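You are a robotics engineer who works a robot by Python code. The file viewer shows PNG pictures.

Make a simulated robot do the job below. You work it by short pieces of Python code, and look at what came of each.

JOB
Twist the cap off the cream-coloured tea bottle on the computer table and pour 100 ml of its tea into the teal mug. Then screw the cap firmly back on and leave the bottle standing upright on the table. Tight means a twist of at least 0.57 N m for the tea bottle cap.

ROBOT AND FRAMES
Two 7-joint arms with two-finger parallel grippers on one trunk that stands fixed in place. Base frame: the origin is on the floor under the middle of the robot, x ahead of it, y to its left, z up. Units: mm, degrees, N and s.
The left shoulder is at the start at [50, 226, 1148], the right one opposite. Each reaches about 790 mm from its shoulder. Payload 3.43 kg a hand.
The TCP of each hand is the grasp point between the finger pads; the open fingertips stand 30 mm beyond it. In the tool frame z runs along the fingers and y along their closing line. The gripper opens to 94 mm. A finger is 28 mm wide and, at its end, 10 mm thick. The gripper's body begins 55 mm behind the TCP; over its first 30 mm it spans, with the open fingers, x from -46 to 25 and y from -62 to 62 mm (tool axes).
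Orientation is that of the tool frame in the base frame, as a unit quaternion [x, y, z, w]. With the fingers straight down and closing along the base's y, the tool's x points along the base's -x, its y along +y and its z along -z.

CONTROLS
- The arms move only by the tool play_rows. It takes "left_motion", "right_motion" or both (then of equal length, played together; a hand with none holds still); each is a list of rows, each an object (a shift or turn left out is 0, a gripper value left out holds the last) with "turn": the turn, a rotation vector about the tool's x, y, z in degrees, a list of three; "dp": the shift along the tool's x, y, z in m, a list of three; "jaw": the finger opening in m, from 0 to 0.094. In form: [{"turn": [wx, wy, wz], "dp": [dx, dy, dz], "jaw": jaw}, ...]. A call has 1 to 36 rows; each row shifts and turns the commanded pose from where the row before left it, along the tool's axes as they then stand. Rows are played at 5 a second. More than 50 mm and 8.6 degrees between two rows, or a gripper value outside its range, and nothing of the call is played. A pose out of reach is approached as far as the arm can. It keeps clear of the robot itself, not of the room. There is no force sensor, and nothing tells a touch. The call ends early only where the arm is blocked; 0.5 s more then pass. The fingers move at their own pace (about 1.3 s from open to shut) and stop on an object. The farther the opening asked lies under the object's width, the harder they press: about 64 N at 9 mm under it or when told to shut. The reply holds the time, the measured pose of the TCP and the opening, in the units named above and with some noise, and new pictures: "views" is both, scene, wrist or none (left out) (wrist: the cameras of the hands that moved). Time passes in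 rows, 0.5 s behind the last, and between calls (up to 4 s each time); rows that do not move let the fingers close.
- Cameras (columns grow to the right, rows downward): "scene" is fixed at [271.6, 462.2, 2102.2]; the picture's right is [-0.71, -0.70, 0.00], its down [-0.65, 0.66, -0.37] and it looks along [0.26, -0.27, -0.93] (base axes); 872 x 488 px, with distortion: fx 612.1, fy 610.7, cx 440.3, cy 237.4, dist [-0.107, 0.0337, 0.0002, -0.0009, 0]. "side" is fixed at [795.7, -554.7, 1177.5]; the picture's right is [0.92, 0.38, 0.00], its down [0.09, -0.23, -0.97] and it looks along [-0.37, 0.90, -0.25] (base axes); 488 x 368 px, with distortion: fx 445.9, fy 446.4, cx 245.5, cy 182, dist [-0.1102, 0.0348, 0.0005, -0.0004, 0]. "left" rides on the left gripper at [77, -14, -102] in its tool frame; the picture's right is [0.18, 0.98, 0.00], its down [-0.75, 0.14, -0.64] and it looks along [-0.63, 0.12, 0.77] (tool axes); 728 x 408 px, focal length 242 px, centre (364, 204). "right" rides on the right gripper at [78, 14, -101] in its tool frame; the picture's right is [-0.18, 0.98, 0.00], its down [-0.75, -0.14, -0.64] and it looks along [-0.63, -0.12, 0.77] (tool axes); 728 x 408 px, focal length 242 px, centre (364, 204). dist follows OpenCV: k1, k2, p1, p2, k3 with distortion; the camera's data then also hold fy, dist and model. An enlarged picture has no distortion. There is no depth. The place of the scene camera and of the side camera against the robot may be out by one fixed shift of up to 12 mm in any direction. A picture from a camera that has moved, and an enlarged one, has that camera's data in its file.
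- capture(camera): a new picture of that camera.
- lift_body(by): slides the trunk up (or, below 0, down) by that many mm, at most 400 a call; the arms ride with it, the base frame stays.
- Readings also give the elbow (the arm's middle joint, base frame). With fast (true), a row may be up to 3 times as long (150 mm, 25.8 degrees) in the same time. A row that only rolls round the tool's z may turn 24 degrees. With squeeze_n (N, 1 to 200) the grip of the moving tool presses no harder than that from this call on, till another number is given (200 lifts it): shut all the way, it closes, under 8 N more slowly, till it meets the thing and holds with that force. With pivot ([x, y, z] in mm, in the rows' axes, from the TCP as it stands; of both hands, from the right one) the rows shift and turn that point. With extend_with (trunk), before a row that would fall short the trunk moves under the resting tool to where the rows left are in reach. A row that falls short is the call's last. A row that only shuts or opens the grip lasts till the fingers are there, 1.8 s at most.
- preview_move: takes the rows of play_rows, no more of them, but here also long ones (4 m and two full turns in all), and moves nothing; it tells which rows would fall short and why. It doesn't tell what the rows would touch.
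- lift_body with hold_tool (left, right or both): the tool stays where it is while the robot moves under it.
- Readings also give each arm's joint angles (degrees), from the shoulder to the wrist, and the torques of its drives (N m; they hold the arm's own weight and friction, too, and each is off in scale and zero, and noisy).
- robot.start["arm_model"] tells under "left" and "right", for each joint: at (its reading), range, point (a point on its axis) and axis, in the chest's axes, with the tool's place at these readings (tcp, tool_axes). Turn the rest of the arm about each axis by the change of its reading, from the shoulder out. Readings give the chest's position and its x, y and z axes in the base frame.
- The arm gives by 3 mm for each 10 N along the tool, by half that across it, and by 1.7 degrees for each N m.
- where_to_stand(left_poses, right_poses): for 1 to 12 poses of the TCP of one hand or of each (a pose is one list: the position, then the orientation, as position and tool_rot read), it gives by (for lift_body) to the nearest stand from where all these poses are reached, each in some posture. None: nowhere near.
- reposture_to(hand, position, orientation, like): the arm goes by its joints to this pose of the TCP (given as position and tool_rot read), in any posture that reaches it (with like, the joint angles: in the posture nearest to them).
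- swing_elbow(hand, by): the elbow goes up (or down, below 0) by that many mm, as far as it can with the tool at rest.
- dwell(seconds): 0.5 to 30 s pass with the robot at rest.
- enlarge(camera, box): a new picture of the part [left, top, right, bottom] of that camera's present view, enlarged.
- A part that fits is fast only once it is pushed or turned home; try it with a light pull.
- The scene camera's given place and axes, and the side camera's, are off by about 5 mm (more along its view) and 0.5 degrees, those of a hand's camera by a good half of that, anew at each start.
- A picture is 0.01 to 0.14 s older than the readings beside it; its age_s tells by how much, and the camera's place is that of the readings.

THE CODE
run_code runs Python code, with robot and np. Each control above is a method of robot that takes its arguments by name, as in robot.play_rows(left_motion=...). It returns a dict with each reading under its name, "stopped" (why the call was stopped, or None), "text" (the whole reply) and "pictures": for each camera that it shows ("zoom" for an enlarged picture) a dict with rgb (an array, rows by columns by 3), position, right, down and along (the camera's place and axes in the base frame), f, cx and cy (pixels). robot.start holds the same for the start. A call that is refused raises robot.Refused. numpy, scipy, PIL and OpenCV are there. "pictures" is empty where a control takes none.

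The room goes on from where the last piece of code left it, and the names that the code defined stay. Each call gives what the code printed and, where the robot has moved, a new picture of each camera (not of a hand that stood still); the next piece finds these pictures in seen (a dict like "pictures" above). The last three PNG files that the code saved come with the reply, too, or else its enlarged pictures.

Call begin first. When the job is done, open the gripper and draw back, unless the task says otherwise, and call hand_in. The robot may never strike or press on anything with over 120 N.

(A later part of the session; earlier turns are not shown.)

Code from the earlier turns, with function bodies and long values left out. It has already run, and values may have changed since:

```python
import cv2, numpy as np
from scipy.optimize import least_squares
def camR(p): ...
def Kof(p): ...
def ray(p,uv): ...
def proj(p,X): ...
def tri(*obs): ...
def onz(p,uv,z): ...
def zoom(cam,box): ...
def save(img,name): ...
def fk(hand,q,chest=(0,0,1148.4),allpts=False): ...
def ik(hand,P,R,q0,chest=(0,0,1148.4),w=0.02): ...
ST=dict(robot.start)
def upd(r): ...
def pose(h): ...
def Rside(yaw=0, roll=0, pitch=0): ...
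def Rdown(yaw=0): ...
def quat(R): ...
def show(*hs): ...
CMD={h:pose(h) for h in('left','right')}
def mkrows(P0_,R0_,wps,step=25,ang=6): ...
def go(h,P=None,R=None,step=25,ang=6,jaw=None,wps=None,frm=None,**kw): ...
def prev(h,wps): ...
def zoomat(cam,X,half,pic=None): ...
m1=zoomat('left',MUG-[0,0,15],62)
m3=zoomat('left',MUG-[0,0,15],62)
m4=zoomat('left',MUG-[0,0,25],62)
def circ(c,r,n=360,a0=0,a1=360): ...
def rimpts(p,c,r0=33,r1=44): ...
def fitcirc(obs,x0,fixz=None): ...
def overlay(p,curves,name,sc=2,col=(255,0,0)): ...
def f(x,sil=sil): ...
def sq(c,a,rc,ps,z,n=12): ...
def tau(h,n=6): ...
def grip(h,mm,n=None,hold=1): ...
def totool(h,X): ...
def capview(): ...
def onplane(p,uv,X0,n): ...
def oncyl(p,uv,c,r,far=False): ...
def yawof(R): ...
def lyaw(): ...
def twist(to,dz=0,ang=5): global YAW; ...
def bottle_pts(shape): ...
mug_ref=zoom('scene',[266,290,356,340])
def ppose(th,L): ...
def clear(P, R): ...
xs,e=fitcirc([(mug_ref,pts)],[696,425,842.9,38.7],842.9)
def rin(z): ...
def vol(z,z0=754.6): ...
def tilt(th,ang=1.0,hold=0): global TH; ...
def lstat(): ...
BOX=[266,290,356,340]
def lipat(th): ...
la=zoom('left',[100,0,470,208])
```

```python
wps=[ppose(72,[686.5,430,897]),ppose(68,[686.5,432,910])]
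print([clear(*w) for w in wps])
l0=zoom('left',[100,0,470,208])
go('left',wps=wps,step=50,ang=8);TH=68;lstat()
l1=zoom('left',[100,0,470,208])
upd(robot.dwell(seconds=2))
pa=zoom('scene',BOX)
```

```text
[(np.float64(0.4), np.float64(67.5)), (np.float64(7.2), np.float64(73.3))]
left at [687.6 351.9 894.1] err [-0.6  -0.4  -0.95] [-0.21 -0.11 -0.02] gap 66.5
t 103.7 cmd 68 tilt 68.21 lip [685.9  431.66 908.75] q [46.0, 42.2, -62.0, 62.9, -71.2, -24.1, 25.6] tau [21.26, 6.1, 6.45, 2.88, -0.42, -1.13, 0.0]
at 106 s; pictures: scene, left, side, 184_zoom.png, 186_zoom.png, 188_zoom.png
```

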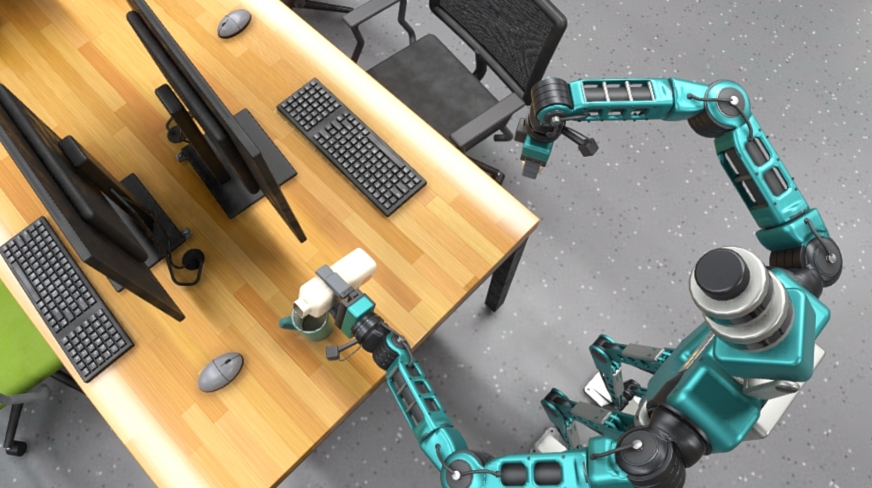

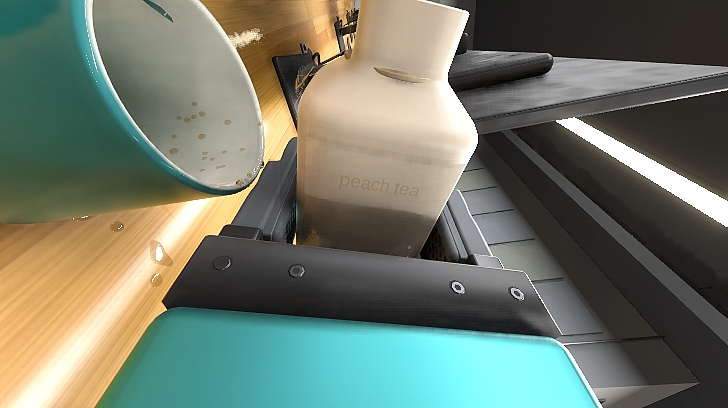

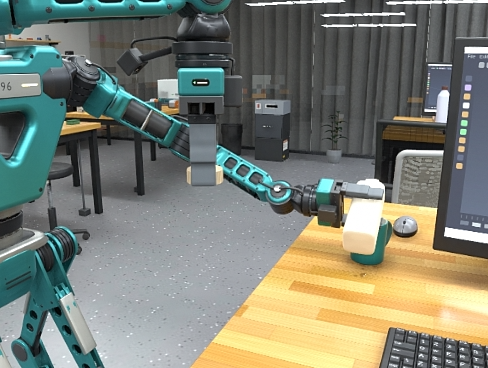

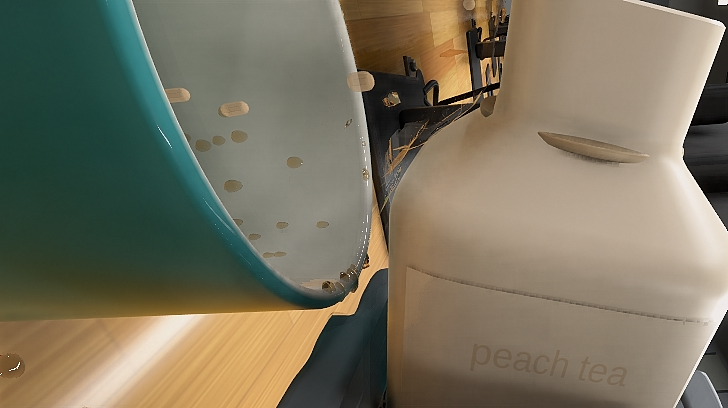

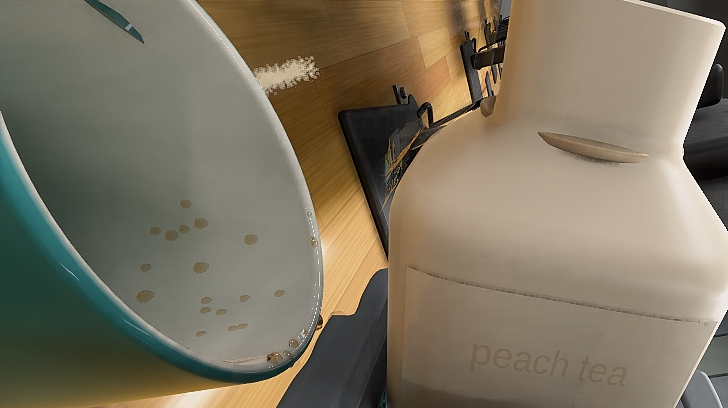

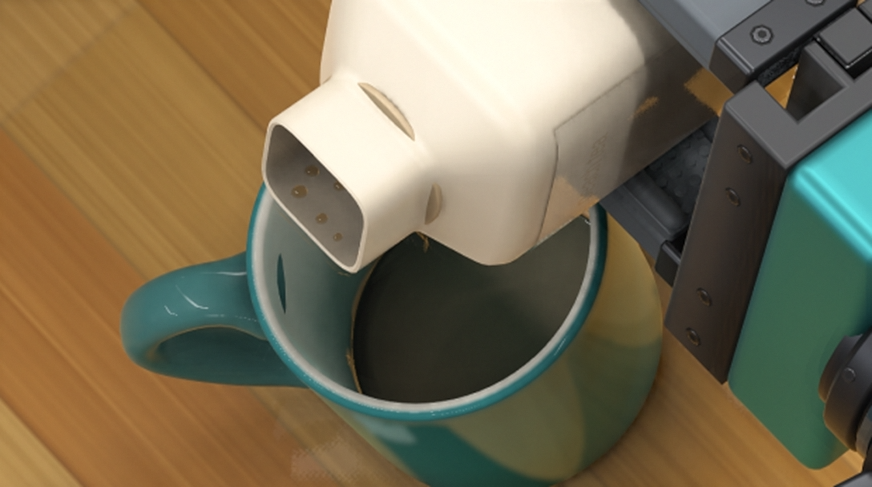

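```python
def yz(p,uv): return onplane(p,uv,[686.5,0,0],[1,0,0])[1:].round(1).tolist()
print('la (lip 426,885)',[(uv,yz(la,uv)) for uv in[(510,10),(497,95),(470,90),(420,130),(390,165),(392,205),(330,265),(360,270),(345,65),(405,65),(230,47),(290,195),(375,280),(330,316)]])
sl=seen['left']
print('drops',[onz(sl,uv,747).round(1).tolist() for uv in[(117,226),(110,226),(124,226),(160,252),(150,245),(172,262),(156,280),(84,217)]])
pts=rimpts(pa,np.array([xs[0],xs[1],842.9]),34,43);pts=np.array([q for q in pts if q[1]>260])
pr=rimpts(mug_ref,np.array([xs[0],xs[1],842.9]),34,43);pr=np.array([q for q in pr if q[1]>260])
print(fitcirc([(pa,pts)],xs,842.9),fitcirc([(mug_ref,pr)],xs,842.9))
zd=zoom('left',[60,190,240,300]);zs_=zoom('side',[325,230,405,290]);zd2=zoom('left',[230,20,380,200])
```

```text
la (lip 426,885) [((510, 10), [421.2, 884.0]), ((497, 95), [409.6, 880.8]), ((470, 90), [410.6, 876.0]), ((420, 130), [404.9, 865.9]), ((390, 165), [399.3, 858.8]), ((392, 205), [391.8, 857.4]), ((330, 265), [379.8, 840.5]), ((360, 270), [378.2, 846.8]), ((345, 65), [415.7, 854.8]), ((405, 65), [415.0, 865.2]), ((230, 47), [419.4, 835.9]), ((290, 195), [395.1, 837.1]), ((375, 280), [375.6, 849.6]), ((330, 316), [367.1, 836.3])]
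drops [[687.2, 358.6, 747.0], [684.7, 361.1, 747.0], [689.8, 356.0, 747.0], [692.1, 328.1, 747.0], [691.3, 336.5, 747.0], [692.3, 316.5, 747.0], [676.7, 318.1, 747.0], [680.1, 372.8, 747.0]]
(array([697.69, 423.34, 842.9 ,  38.44]), np.float64(0.07592470243979589)) (array([697.87, 423.73, 842.9 ,  38.45]), np.float64(0.08138366721194949))
at 106 s; pictures: 190_zoom.png, 191_zoom.png, 192_zoom.png
```

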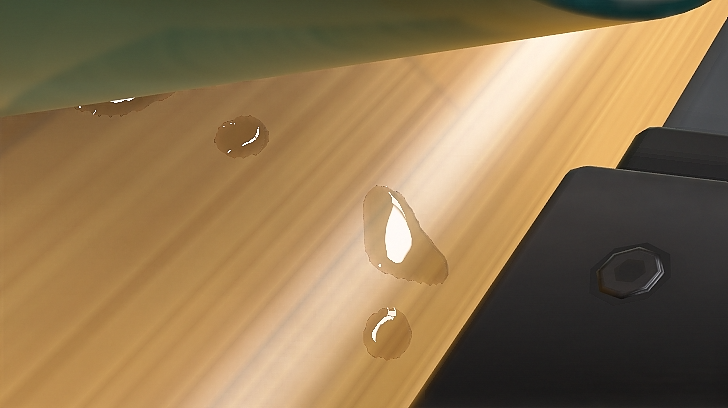

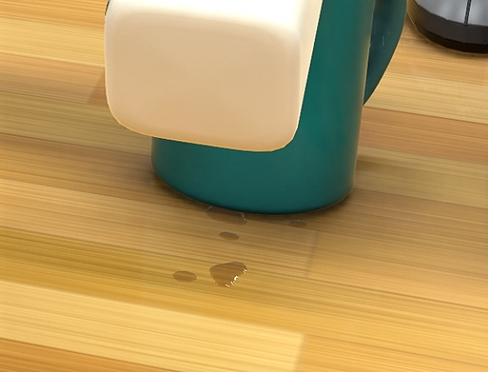

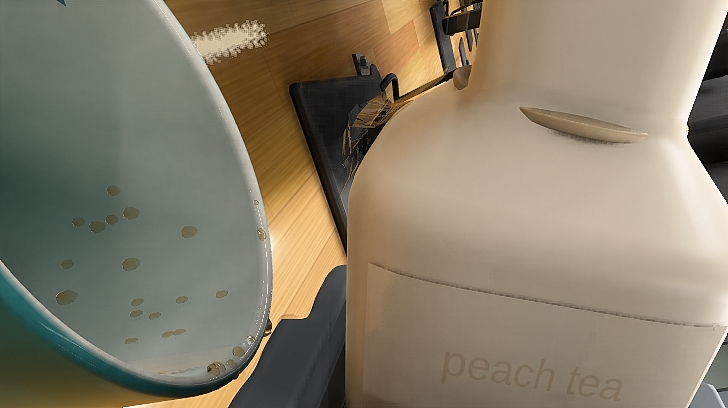

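```python
def lipat(th):
    t=np.radians(th)
    return [686.5,min(425.5,371.5+65.5*np.sin(t)-34*np.cos(t)),np.interp(th,[55,60,64,68,72,74,76,78,80,84],[918,906,898,891,884.5,881.5,879.5,877.5,876,874])]
print([(t,clear(*ppose(t,lipat(t)))[0].item()) for t in(55,60,64,68,70,72,74,76,78,80,82)])
go('left',wps=[ppose(68,[686.5,419,908]),ppose(68,lipat(68))],step=5)
tilt(72,0.7,3);pv0=zoom('scene',BOX)
LOG=[]
def tiltn(th,n=3,hold=0):
    tilt(th,abs(th-TH)/n+1e-9,hold);LOG.append((ST['t'],th,n,hold))
tiltn(78);f1=zoom('left',[100,0,470,208])
upd(robot.dwell(seconds=0.8));f2=zoom('left',[100,0,470,208]);f3=zoom('scene',BOX)
tiltn(71.5);f4=zoom('left',[100,0,470,208])
upd(robot.dwell(seconds=3));pv1=zoom('scene',BOX)
save(np.vstack([np.hstack([f1['rgb'],f2['rgb']]),np.hstack([f4['rgb'],cv2.resize(f3['rgb'],(728,408))])]),'o1.png')
save(np.vstack([pv0['rgb'],pv1['rgb']]),'o2.png')
```

```text
[(55, 9.9), (60, 5.0), (64, 5.0), (68, 5.0), (70, 5.0), (72, 5.0), (74, 4.7), (76, 4.6), (78, 4.6), (80, 5.0), (82, 5.9)]
left at [688.6 339.1 873.6] err [ 0.4  -0.69 -2.45] [-0.21 -0.11 -0.02] gap 66.5
t 109.6 cmd 72 tilt 72.17 lip [687.21 423.28 883.21] q [44.8, 39.4, -61.8, 59.9, -75.9, -25.4, 32.8] tau [21.75, 6.72, 5.9, 3.15, -0.36, -1.1, -0.01]
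t 110.8 cmd 78 tilt 78.00 lip [687.65 426.19 877.97] q [45.5, 39.7, -62.8, 59.8, -75.5, -25.4, 39.2] tau [21.75, 5.59, 5.98, 2.87, -0.31, -1.05, -0.04]
t 113.1 cmd 71.5 tilt 71.58 lip [686.35 423.49 884.24] q [45.6, 39.5, -63.5, 59.6, -75.0, -25.8, 32.7] tau [21.92, 6.93, 5.92, 3.21, -0.43, -1.05, 0.04]
at 116 s; pictures: scene, left, side, o1.png, o2.png
```

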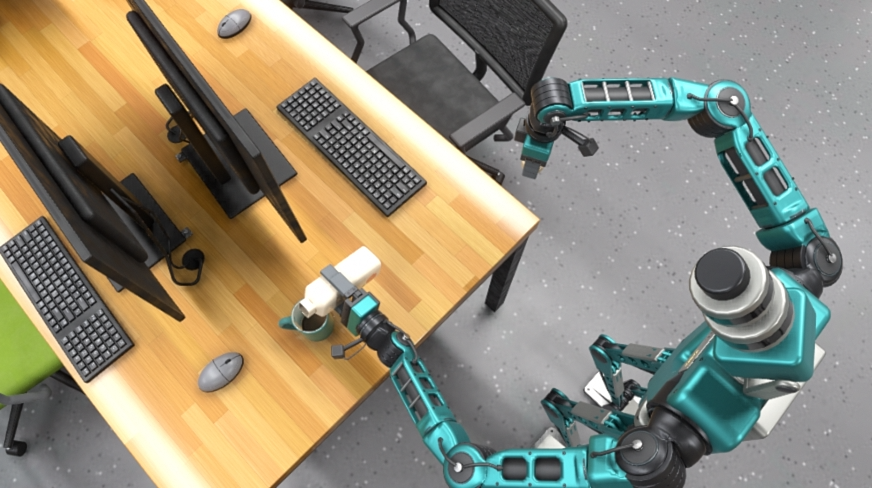

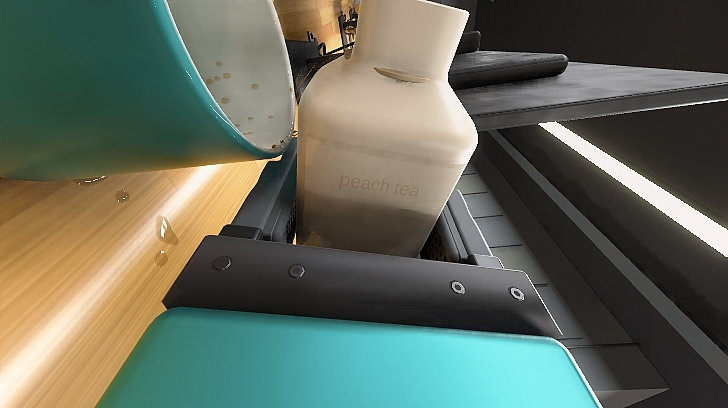

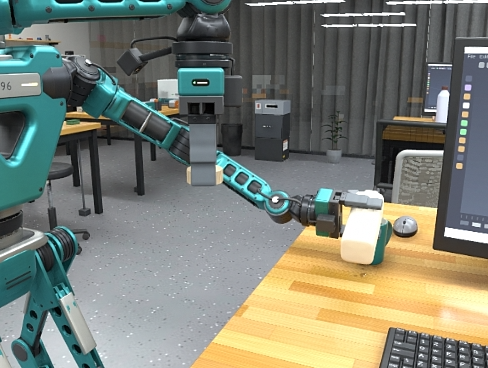

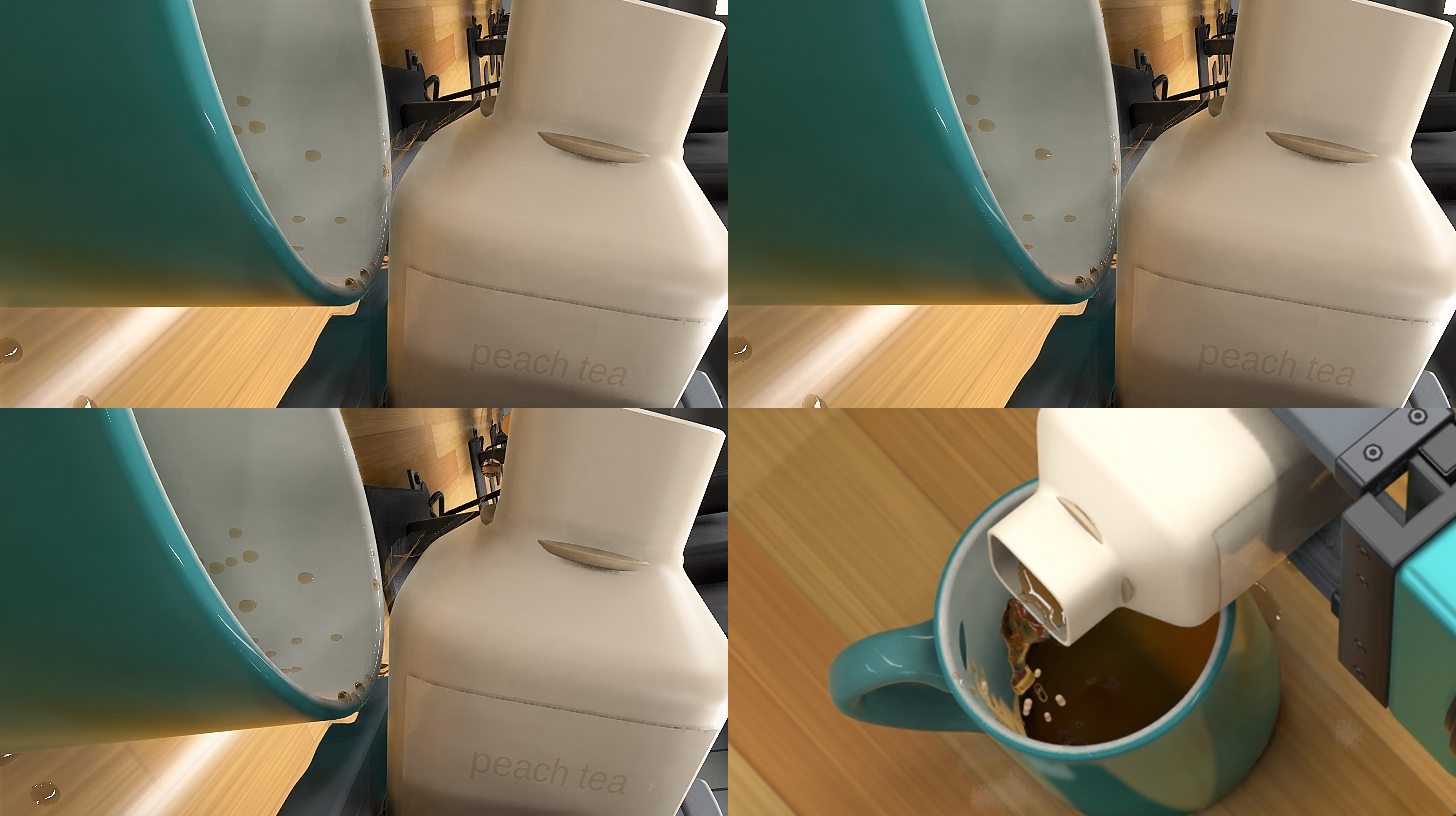

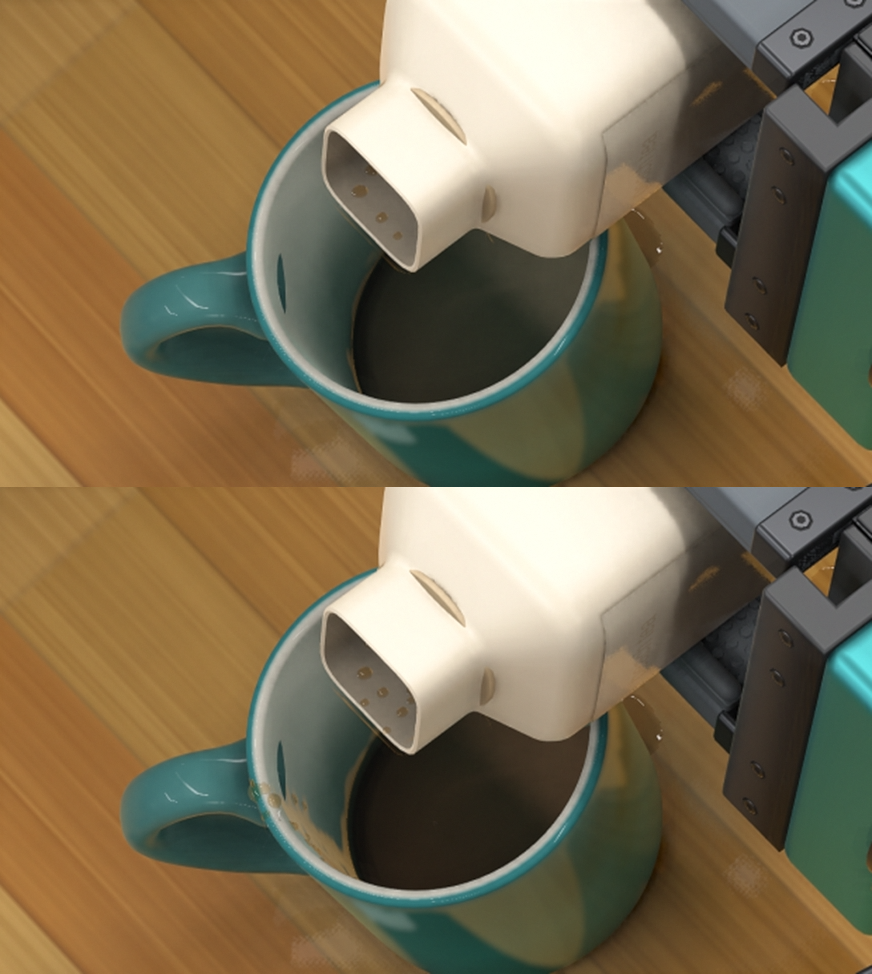

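```python
def center(p):
    pts=rimpts(p,np.array([xs[0],xs[1],842.9]),34,43)
    q=np.array([onz(p,u,842.9)[:2] for u in pts]);a=np.degrees(np.arctan2(q[:,1]-xs[1],q[:,0]-xs[0]))%360
    q=q[(a>15)&(a<235)]
    s=least_squares(lambda c:np.hypot(*(q-c).T)-38.4,xs[:2],loss='soft_l1',f_scale=0.1);return s.x
def unwrap(p,c=None,a0=-50,a1=95,z0=745,z1=800,sc=8,gain=1):
    c=center(p) if c is None else c
    A,Z=np.meshgrid(np.radians(np.linspace(a1,a0,(a1-a0)*4)),np.linspace(z1,z0,(z1-z0)*sc+1))
    r=rin(Z)*38.4/38.75
    uv=proj(p,np.c_[(c[0]+r*np.cos(A)).ravel(),(c[1]+r*np.sin(A)).ravel(),Z.ravel()]).astype(np.float32)
    im=cv2.remap(p['rgb'],uv[:,0].reshape(A.shape),uv[:,1].reshape(A.shape),cv2.INTER_CUBIC)
    im=(255*np.clip(im/255.*gain,0,1)**0.7).astype(np.uint8)
    for z in range(z0+5,z1,5):
        v=int((z1-z)*sc);cv2.putText(im,str(z),(0,v+4),0,0.4,(255,255,0),1)
        for u in range(30,im.shape[1],30): im[v,u:u+4]=(255,0,0)
    return im
print(center(mug_ref),center(pv0),center(pv1))
save(np.hstack([unwrap(mug_ref),unwrap(pv0,gain=1.6),unwrap(pv1,gain=1.6)]),'o1.png')
```

```text
[697.89 423.81] [697.7  423.42] [697.71 423.41]
at 116 s; pictures: o1.png
```

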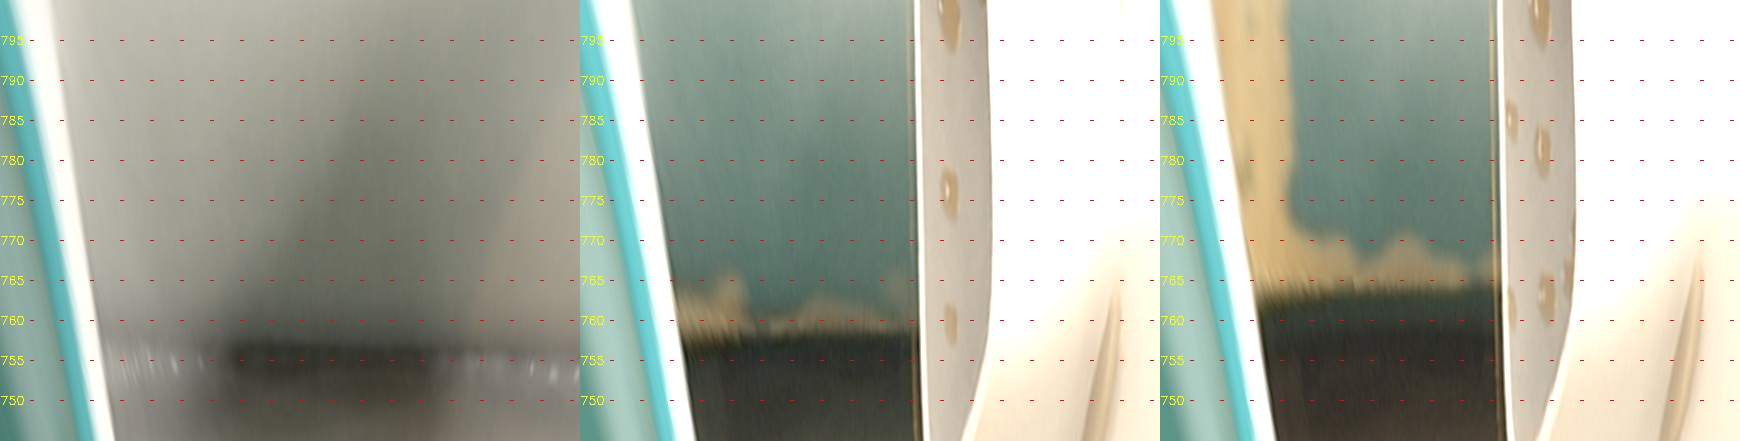

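```python
def pulse(base,a,b,nr,back,yflow=420.5):
    global TH
    def L(t,f): 
        l=lipat(t);l[1]=l[1]*(1-f)+yflow*f;return l
    seq=[(base+(a-base)*k/3,k/3) for k in(1,2,3)]+[(a+(b-a)*(k+1)/nr,1) for k in range(nr)]+[(b+(back-b)*k/3,max(0,1-k/1.5)) for k in(1,2,3)]
    wps=[ppose(t,L(t,f)) for t,f in seq]
    print('clear',min(clear(*w)[0] for w in wps))
    rows,Pe,Re=mkrows(*CMD['left'],wps,50,8.5)
    r=upd(robot.play_rows(left_motion=rows))
    if r['stopped'] or 'short' in r['text']: print(r['text'])
    CMD['left']=(Pe,Re);TH=back;LOG.append((ST['t'],base,a,b,nr,back));lstat()
tilt(74.5,0.5,4)
pulse(74.5,78.7,80.6,19,74.5)
upd(robot.dwell(seconds=4));pv2=zoom('scene',BOX)
save(np.hstack([unwrap(pv1,gain=1.6),unwrap(pv2,gain=1.6)]),'o1.png');save(pv2['rgb'],'o2.png')
```

```text
t 118.3 cmd 74.5 tilt 74.53 lip [685.48 424.69 880.08] q [45.3, 39.7, -63.1, 59.6, -76.0, -25.7, 36.3] tau [21.87, 5.8, 5.92, 3.05, -0.35, -1.1, -0.01]
clear 4.6
t 123.7 cmd 74.5 tilt 74.66 lip [687.92 425.01 881.99] q [45.2, 39.7, -62.5, 59.7, -76.3, -25.3, 36.4] tau [21.95, 5.38, 5.9, 2.81, -0.37, -0.99, 0.0]
at 128 s; pictures: scene, left, side, o1.png, o2.png
```

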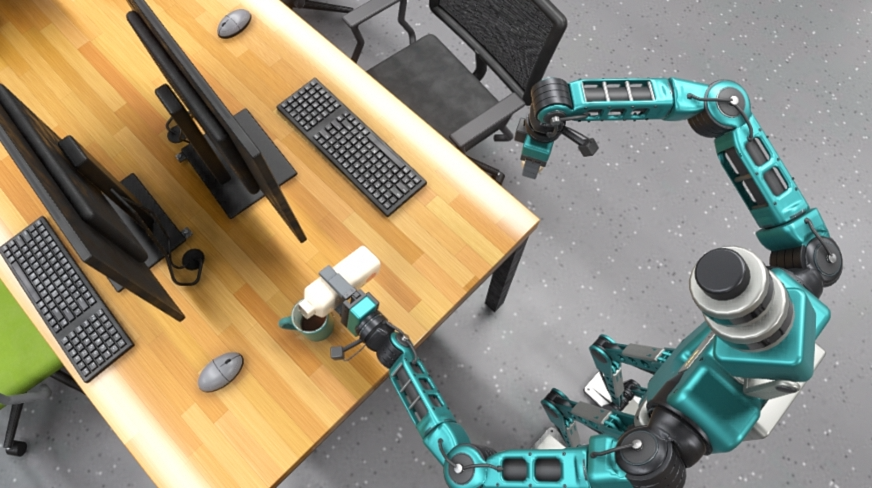

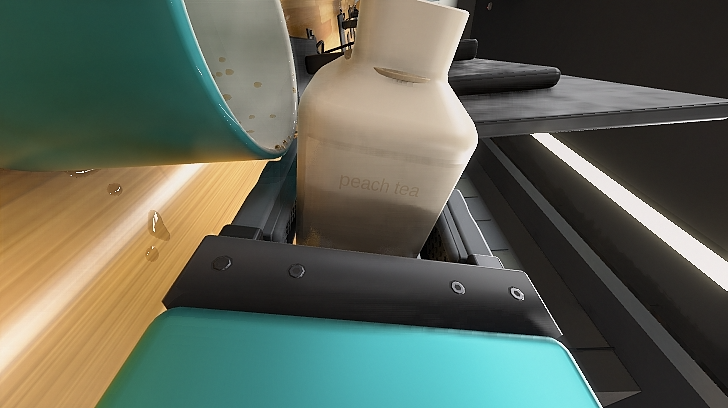

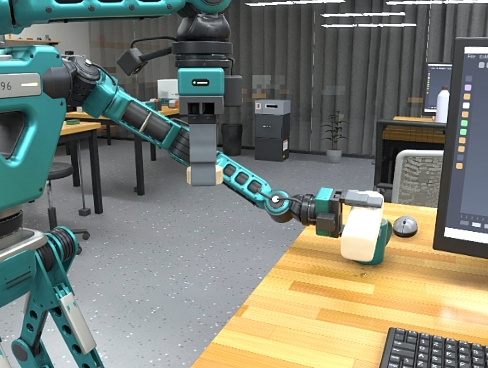

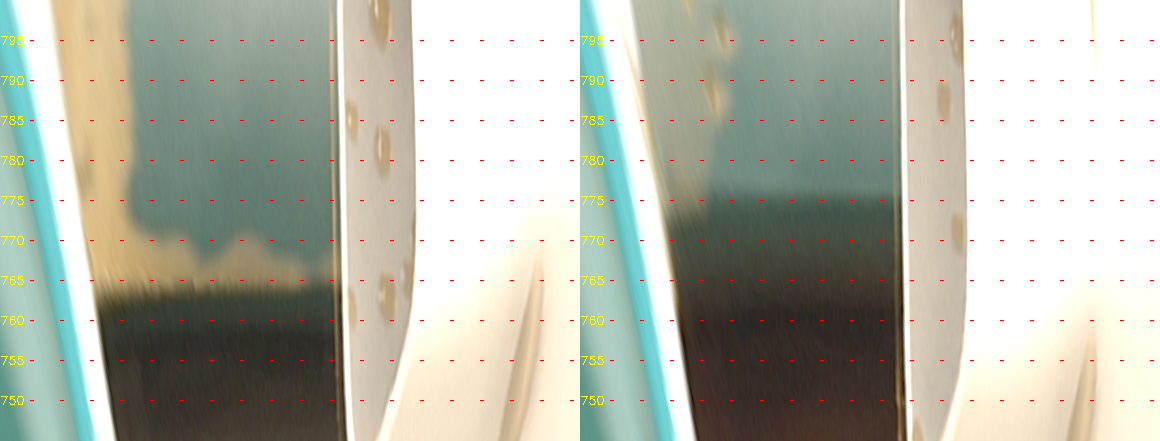

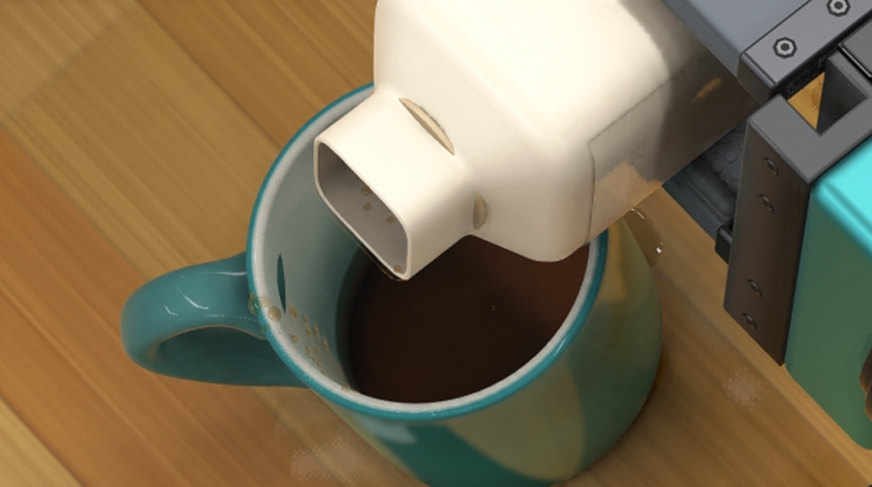

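```python
tilt(71,1.2)
wps=[ppose(66,[686.5,420,915]),ppose(60,[686.5,412,950])]
print([clear(*w) for w in wps]);go('left',wps=wps,step=8,ang=1.5);TH=60
upd(robot.dwell(seconds=1))
k1=zoomat('left',[700,417,800],105);ks1=zoom('scene',BOX)
```

```text
t 128.6 cmd 71 tilt 71.47 lip [686.36 419.87 885.8 ] q [45.1, 39.6, -62.6, 60.5, -74.3, -25.6, 31.0] tau [20.51, 6.82, 6.03, 2.94, -0.42, -1.05, 0.02]
[(np.float64(13.5), np.float64(72.9)), (np.float64(40.3), np.float64(90.7))]
left at [688.4 332.7 922.7] err [ 0.2  -2.45 -1.41] [-0.2   0.17 -0.19] gap 66.5
at 132 s; pictures: scene, left, side, 215_zoom.png, 216_zoom.png
```

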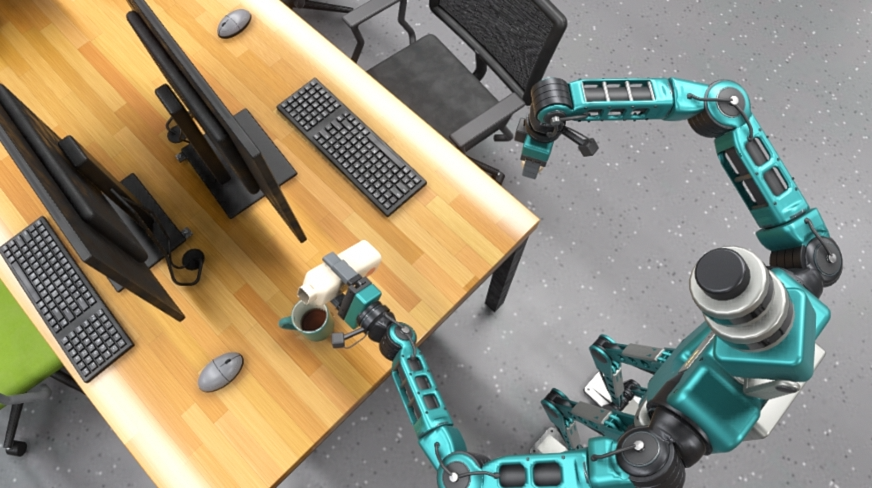

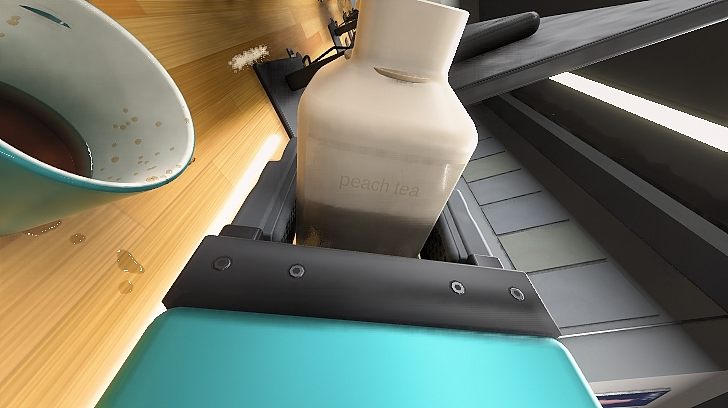

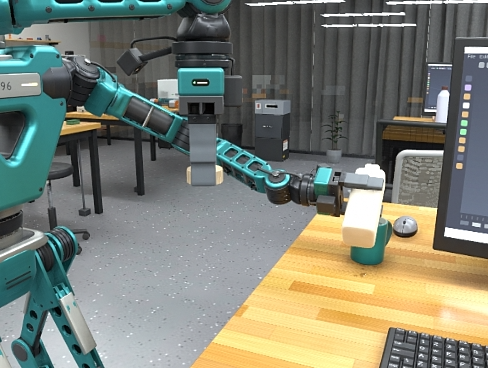

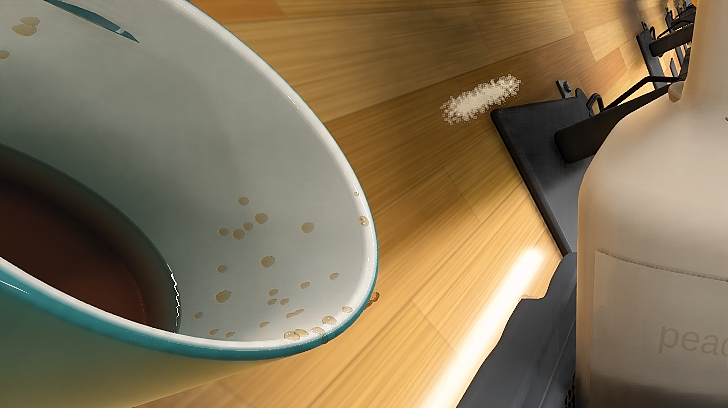

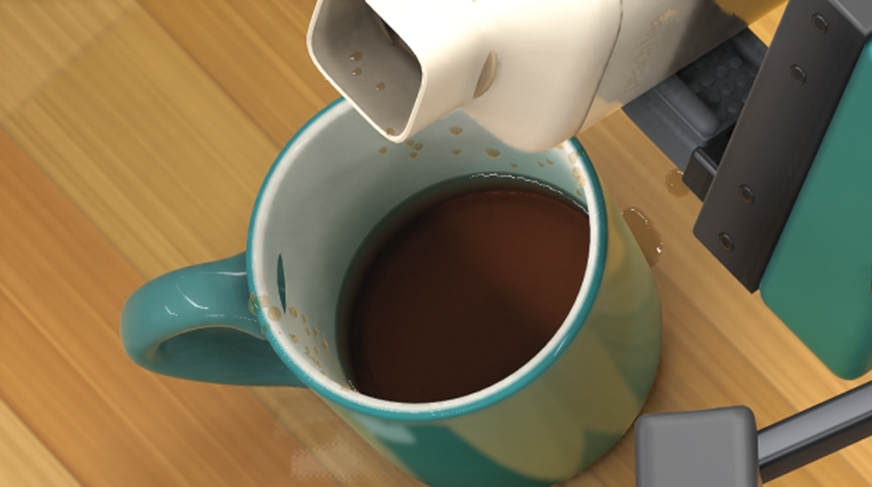

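```python
def rimfit(p,c0,r0=30,r1=46):
    pts=rimpts(p,np.array(c0),r0,r1);H,W=p['rgb'].shape[:2]
    pts=np.array([u for u in pts if 3<u[0]<W-3 and 3<u[1]<H-3])
    def f(x): return np.array([np.hypot(*(onz(p,u,x[2])[:2]-x[:2]))-38.6 for u in pts])
    s=least_squares(f,c0,loss='soft_l1',f_scale=0.2);return s.x,np.median(abs(s.fun)),len(pts)
def unwrap2(p,c,a0=-90,a1=90,z0=745,z1=800,sc=8,gain=1):
    A,Z=np.meshgrid(np.radians(np.linspace(a1,a0,(a1-a0)*3)),np.linspace(z1,z0,(z1-z0)*sc+1))
    r=rin(Z)
    uv=proj(p,np.c_[(c[0]+r*np.cos(A)).ravel(),(c[1]+r*np.sin(A)).ravel(),Z.ravel()+c[2]-842.9]).astype(np.float32)
    im=cv2.remap(p['rgb'],uv[:,0].reshape(A.shape),uv[:,1].reshape(A.shape),cv2.INTER_CUBIC)
    im=(255*np.clip(im/255.*gain,0,1)**0.7).astype(np.uint8)
    for z in range(z0+5,z1,5):
        v=int((z1-z)*sc);cv2.putText(im,str(z),(0,v+4),0,0.4,(255,255,0),1)
        for u in range(30,im.shape[1],30): im[v,u:u+4]=(255,0,0)
    return im
ck=rimfit(k1,[687,417,842.9]);print(ck)
cm=[rimfit(p,[687,417,842.9]) for p in(m1,m3,m4)];print(cm)
row1=np.hstack([unwrap2(k1,ck[0],gain=1.6),unwrap2(m4,cm[2][0],gain=1.6),unwrap2(m1,cm[0][0],gain=1.6)])
row2=np.hstack([unwrap(ks1,a0=-90,a1=90,gain=1.6),unwrap(mug_ref,a0=-90,a1=90)])
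row2=cv2.resize(row2,(row1.shape[1],row2.shape[0]))
save(np.vstack([row1,row2]),'o1.png')
crop=m1['rgb'][160:345,265:470];save(cv2.resize((255*np.clip(crop/255*1.8,0,1)**0.7).astype(np.uint8),None,fx=4,fy=4,interpolation=cv2.INTER_CUBIC),'o2.png')
```

```text
(array([687.78, 415.25, 843.67]), np.float64(0.039415301652560686), 27)
[(array([686.76, 416.9 , 844.29]), np.float64(0.09831993750171009), 90), (array([686.93, 417.52, 844.29]), np.float64(0.10416698864753471), 90), (array([687.64, 416.72, 841.59]), np.float64(0.06239922028335343), 71)]
at 132 s; pictures: o1.png, o2.png
```

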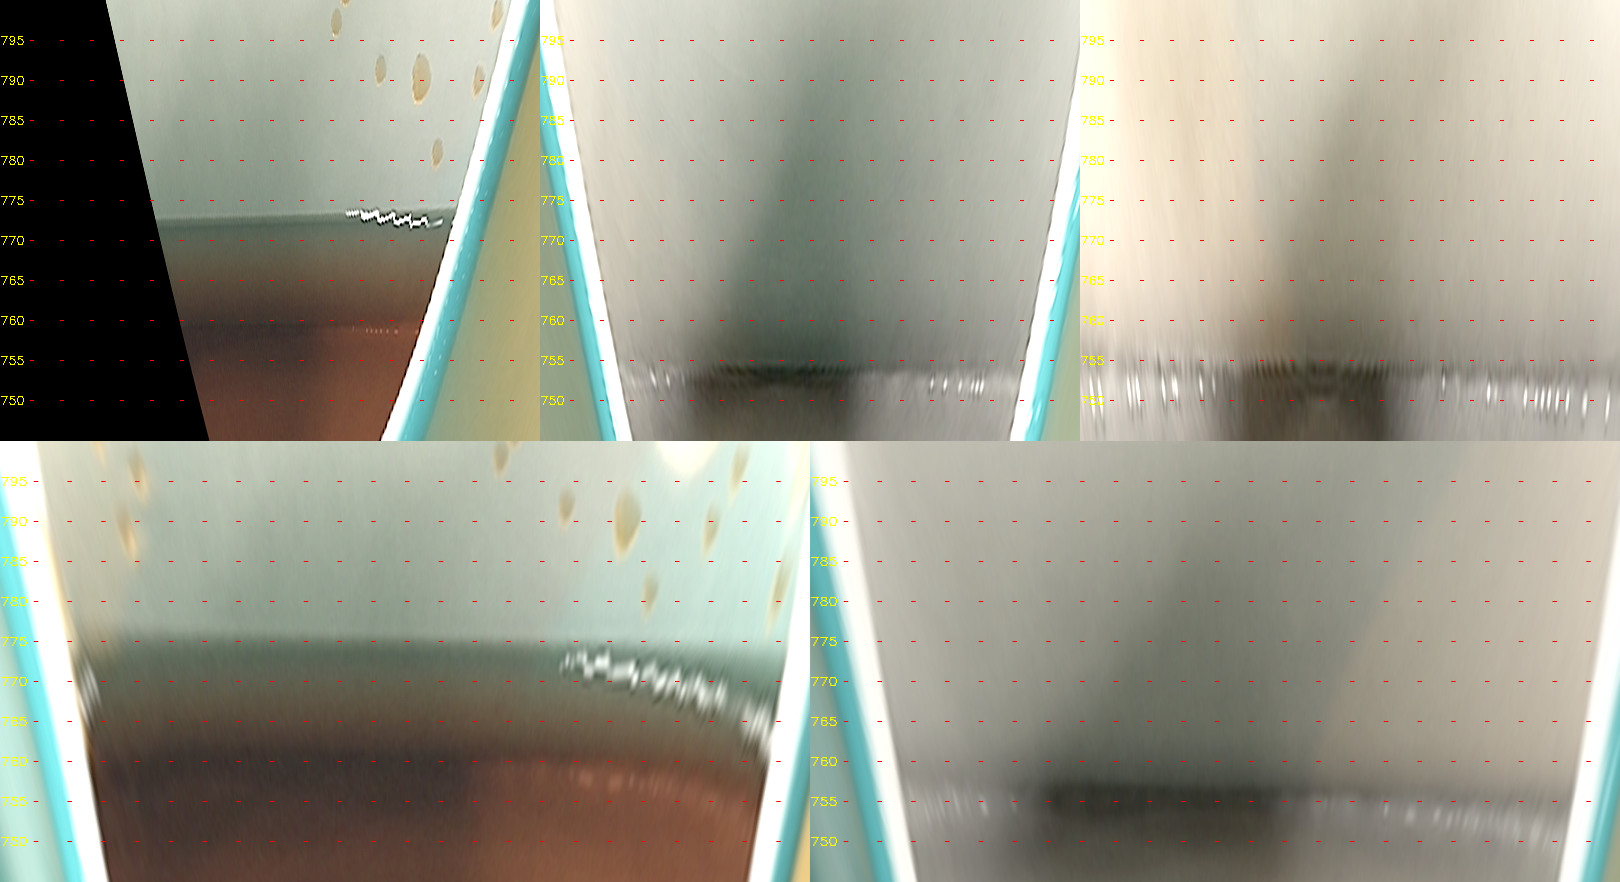

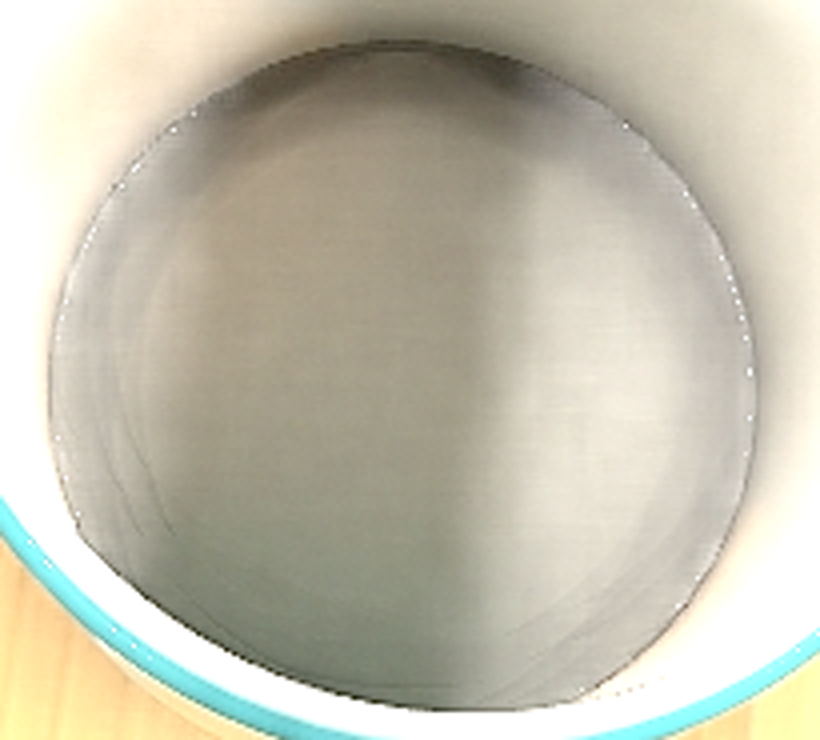

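```python
def sim(prof,V,th0,k,n,slope=18):
    T=np.arange(0,prof[-1][0],0.02);th=np.interp(T,*zip(*prof))
    for t in th:
        d=t-(th0+V/slope)
        if d>0: V+=k*d**n*0.02
    return V
def prof(base,a,b,nr,back): return [(0,base),(0.6,a),(0.6+0.2*nr,b),(1.2+0.2*nr,back)]
P1=[(0,73.5),(0.8,75.7),(16,75.6),(16.4,68)];P2=[(0,72),(0.6,78),(2.3,78),(2.9,71.5)];P3=prof(74.5,78.7,80.6,19,74.5)
for n in(1.5,2):
  for slope in(16,19,22):
    def f(x):
        v1=sim(P1,0,*x,n,slope);v2=sim(P2,8.5,*x,n,slope);v3=sim(P3,29.5,*x,n,slope);return [v1-8.5,v2-29.5,v3-70.7]
    s=least_squares(f,[74.8,2.5]);print(n,slope,s.x,s.fun,[round(sim(prof(77,80.9,80.9+0.1*nr,nr,77),70.7,*s.x,n,slope),1) for nr in(8,10,12,14)])
```

```text
1.5 16 [75.04  6.01] [ 0.13  1.49 -1.33] [np.float64(86.8), np.float64(90.2), np.float64(93.5), np.float64(96.8)]
1.5 19 [75.08  4.1 ] [ 0.02 -1.17  0.79] [np.float64(91.0), np.float64(95.2), np.float64(99.3), np.float64(103.3)]
1.5 22 [75.08  3.15] [ 0.2  -3.11  1.7 ] [np.float64(93.8), np.float64(98.4), np.float64(103.1), np.float64(107.7)]
2 16 [74.92  4.3 ] [ 0.15  1.71 -1.6 ] [np.float64(86.5), np.float64(89.9), np.float64(93.2), np.float64(96.5)]
2 19 [74.9   2.52] [ 0.02 -1.14  0.81] [np.float64(91.2), np.float64(95.3), np.float64(99.4), np.float64(103.4)]
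2 22 [74.84  1.74] [ 0.25 -3.34  1.89] [np.float64(94.2), np.float64(98.9), np.float64(103.6), np.float64(108.3)]
at 132 s; pictures: none, as the robot has not moved
```

```python
print(sim(prof(77,81.0,82.2,12,76.5),70.7,74.91,2.95,2,18))
go('left',wps=[ppose(64,[686.5,414,920]),ppose(68,[686.5,418,896]),ppose(70,lipat(70))],step=5,ang=1);TH=70
tilt(77,0.6,6)
pulse(77,81.0,82.2,12,76.5)
upd(robot.dwell(seconds=5));pv3=zoom('scene',BOX)
save(np.hstack([unwrap(pv2,gain=1.6),unwrap(pv3,gain=1.6)]),'o1.png');save(pv3['rgb'],'o2.png')
```

```text
99.04660276058975
left at [688.3 340.3 874.8] err [ 0.1  -0.94 -0.79] [ 0.04  0.15 -0.21] gap 66.5
t 138.0 cmd 77 tilt 77.03 lip [686.46 425.77 878.25] q [45.1, 39.6, -62.1, 59.8, -76.4, -25.2, 38.6] tau [21.42, 6.03, 5.92, 3.01, -0.36, -1.06, -0.02]
clear 4.6
t 142.1 cmd 76.5 tilt 76.67 lip [687.09 425.75 878.76] q [44.9, 39.5, -61.5, 60.2, -75.2, -24.9, 36.5] tau [21.22, 6.41, 5.65, 2.7, -0.42, -0.97, 0.02]
at 147 s; pictures: scene, left, side, o1.png, o2.png
```

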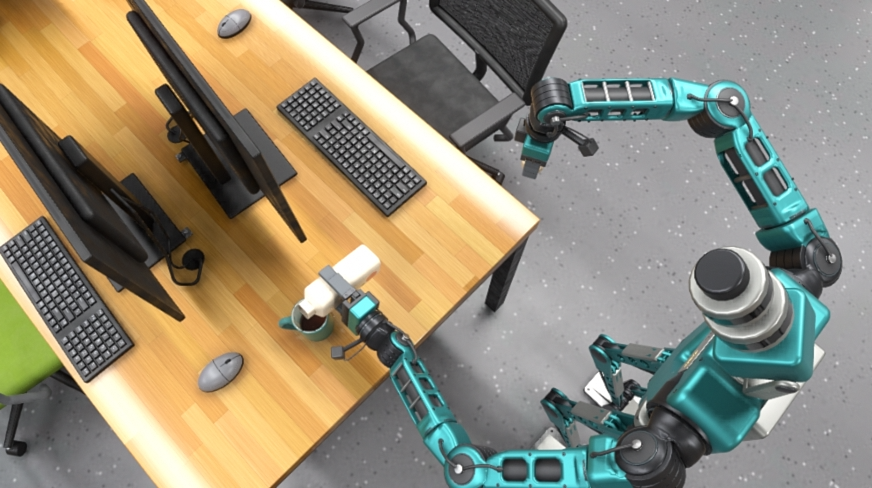

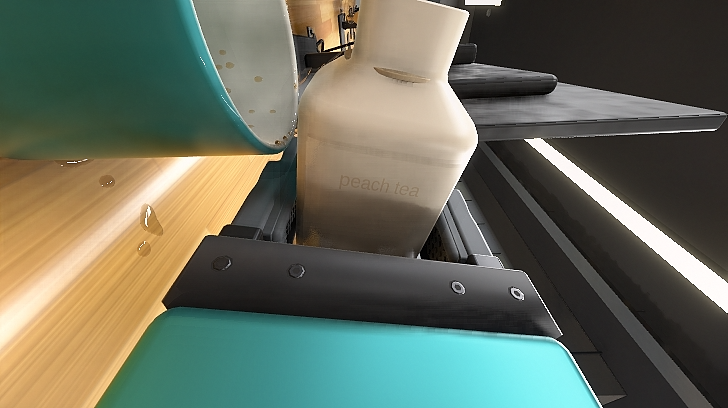

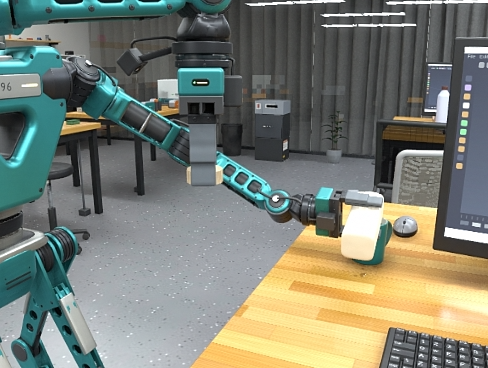

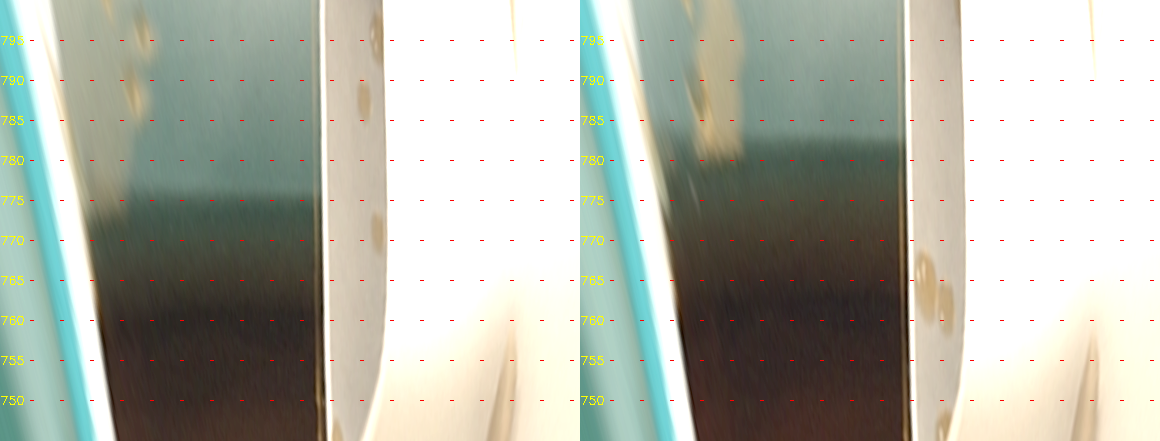

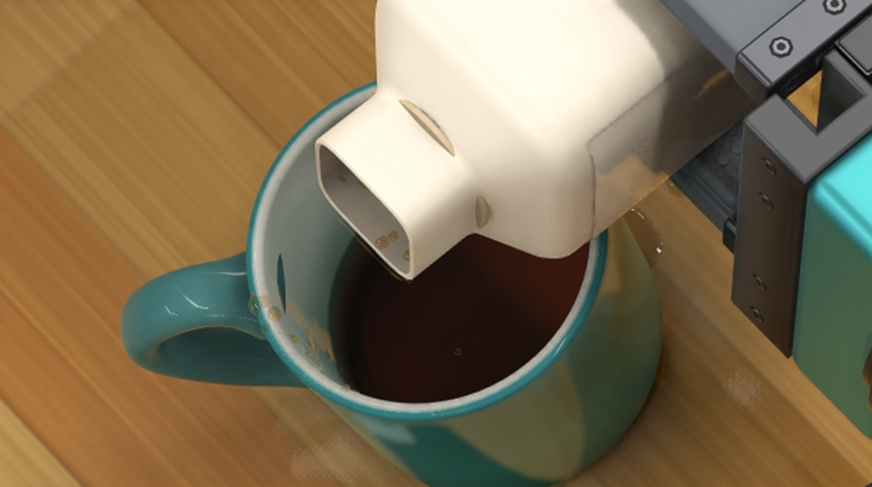

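```python
tilt(72,1.2)
wps=[ppose(66,[686.5,420,915]),ppose(60,[686.5,412,935])]
go('left',wps=wps,step=8,ang=1.5);TH=60
upd(robot.dwell(seconds=2))
k2=zoom('left',[0,0,260,210]);k2b=zoom('left',[30,80,150,190])
go('left',*ppose(66,[686.5,425,955]),step=8,ang=1.5);TH=66;upd(robot.dwell(seconds=1))
k3=zoom('left',[0,0,260,210]);ks2=zoom('scene',BOX)
c2=rimfit(k2,[687,416,842.9]);c3=rimfit(k3,[687,416,842.9]);print(c2,c3)
row1=np.hstack([unwrap2(k2,c2[0],gain=1.6),unwrap2(k3,c3[0],gain=1.6),unwrap(ks2,a0=-60,a1=75,gain=1.6)])
save(row1,'o1.png');save(k2b['rgb'],'o2.png');save(k2['rgb'],'o3.png')
```

```text
t 148.5 cmd 72 tilt 71.88 lip [686.79 421.34 882.52] q [44.9, 39.2, -62.1, 60.0, -75.3, -25.6, 32.1] tau [21.43, 6.7, 5.97, 3.14, -0.28, -0.93, -0.01]
left at [689.5 333.8 909.2] err [ 1.3  -1.35  0.09] [0.09 0.15 0.1 ] gap 66.5
left at [689.6 343.7 937.2] err [ 1.4  -2.17 -0.08] [0.06 0.02 0.18] gap 66.5
(array([687.73, 415.01, 845.18]), np.float64(0.05159389049229901), 25) (array([688.13, 415.04, 844.75]), np.float64(0.05328430794715899), 25)
at 155 s; pictures: scene, left, side, o1.png, o2.png, o3.png
```

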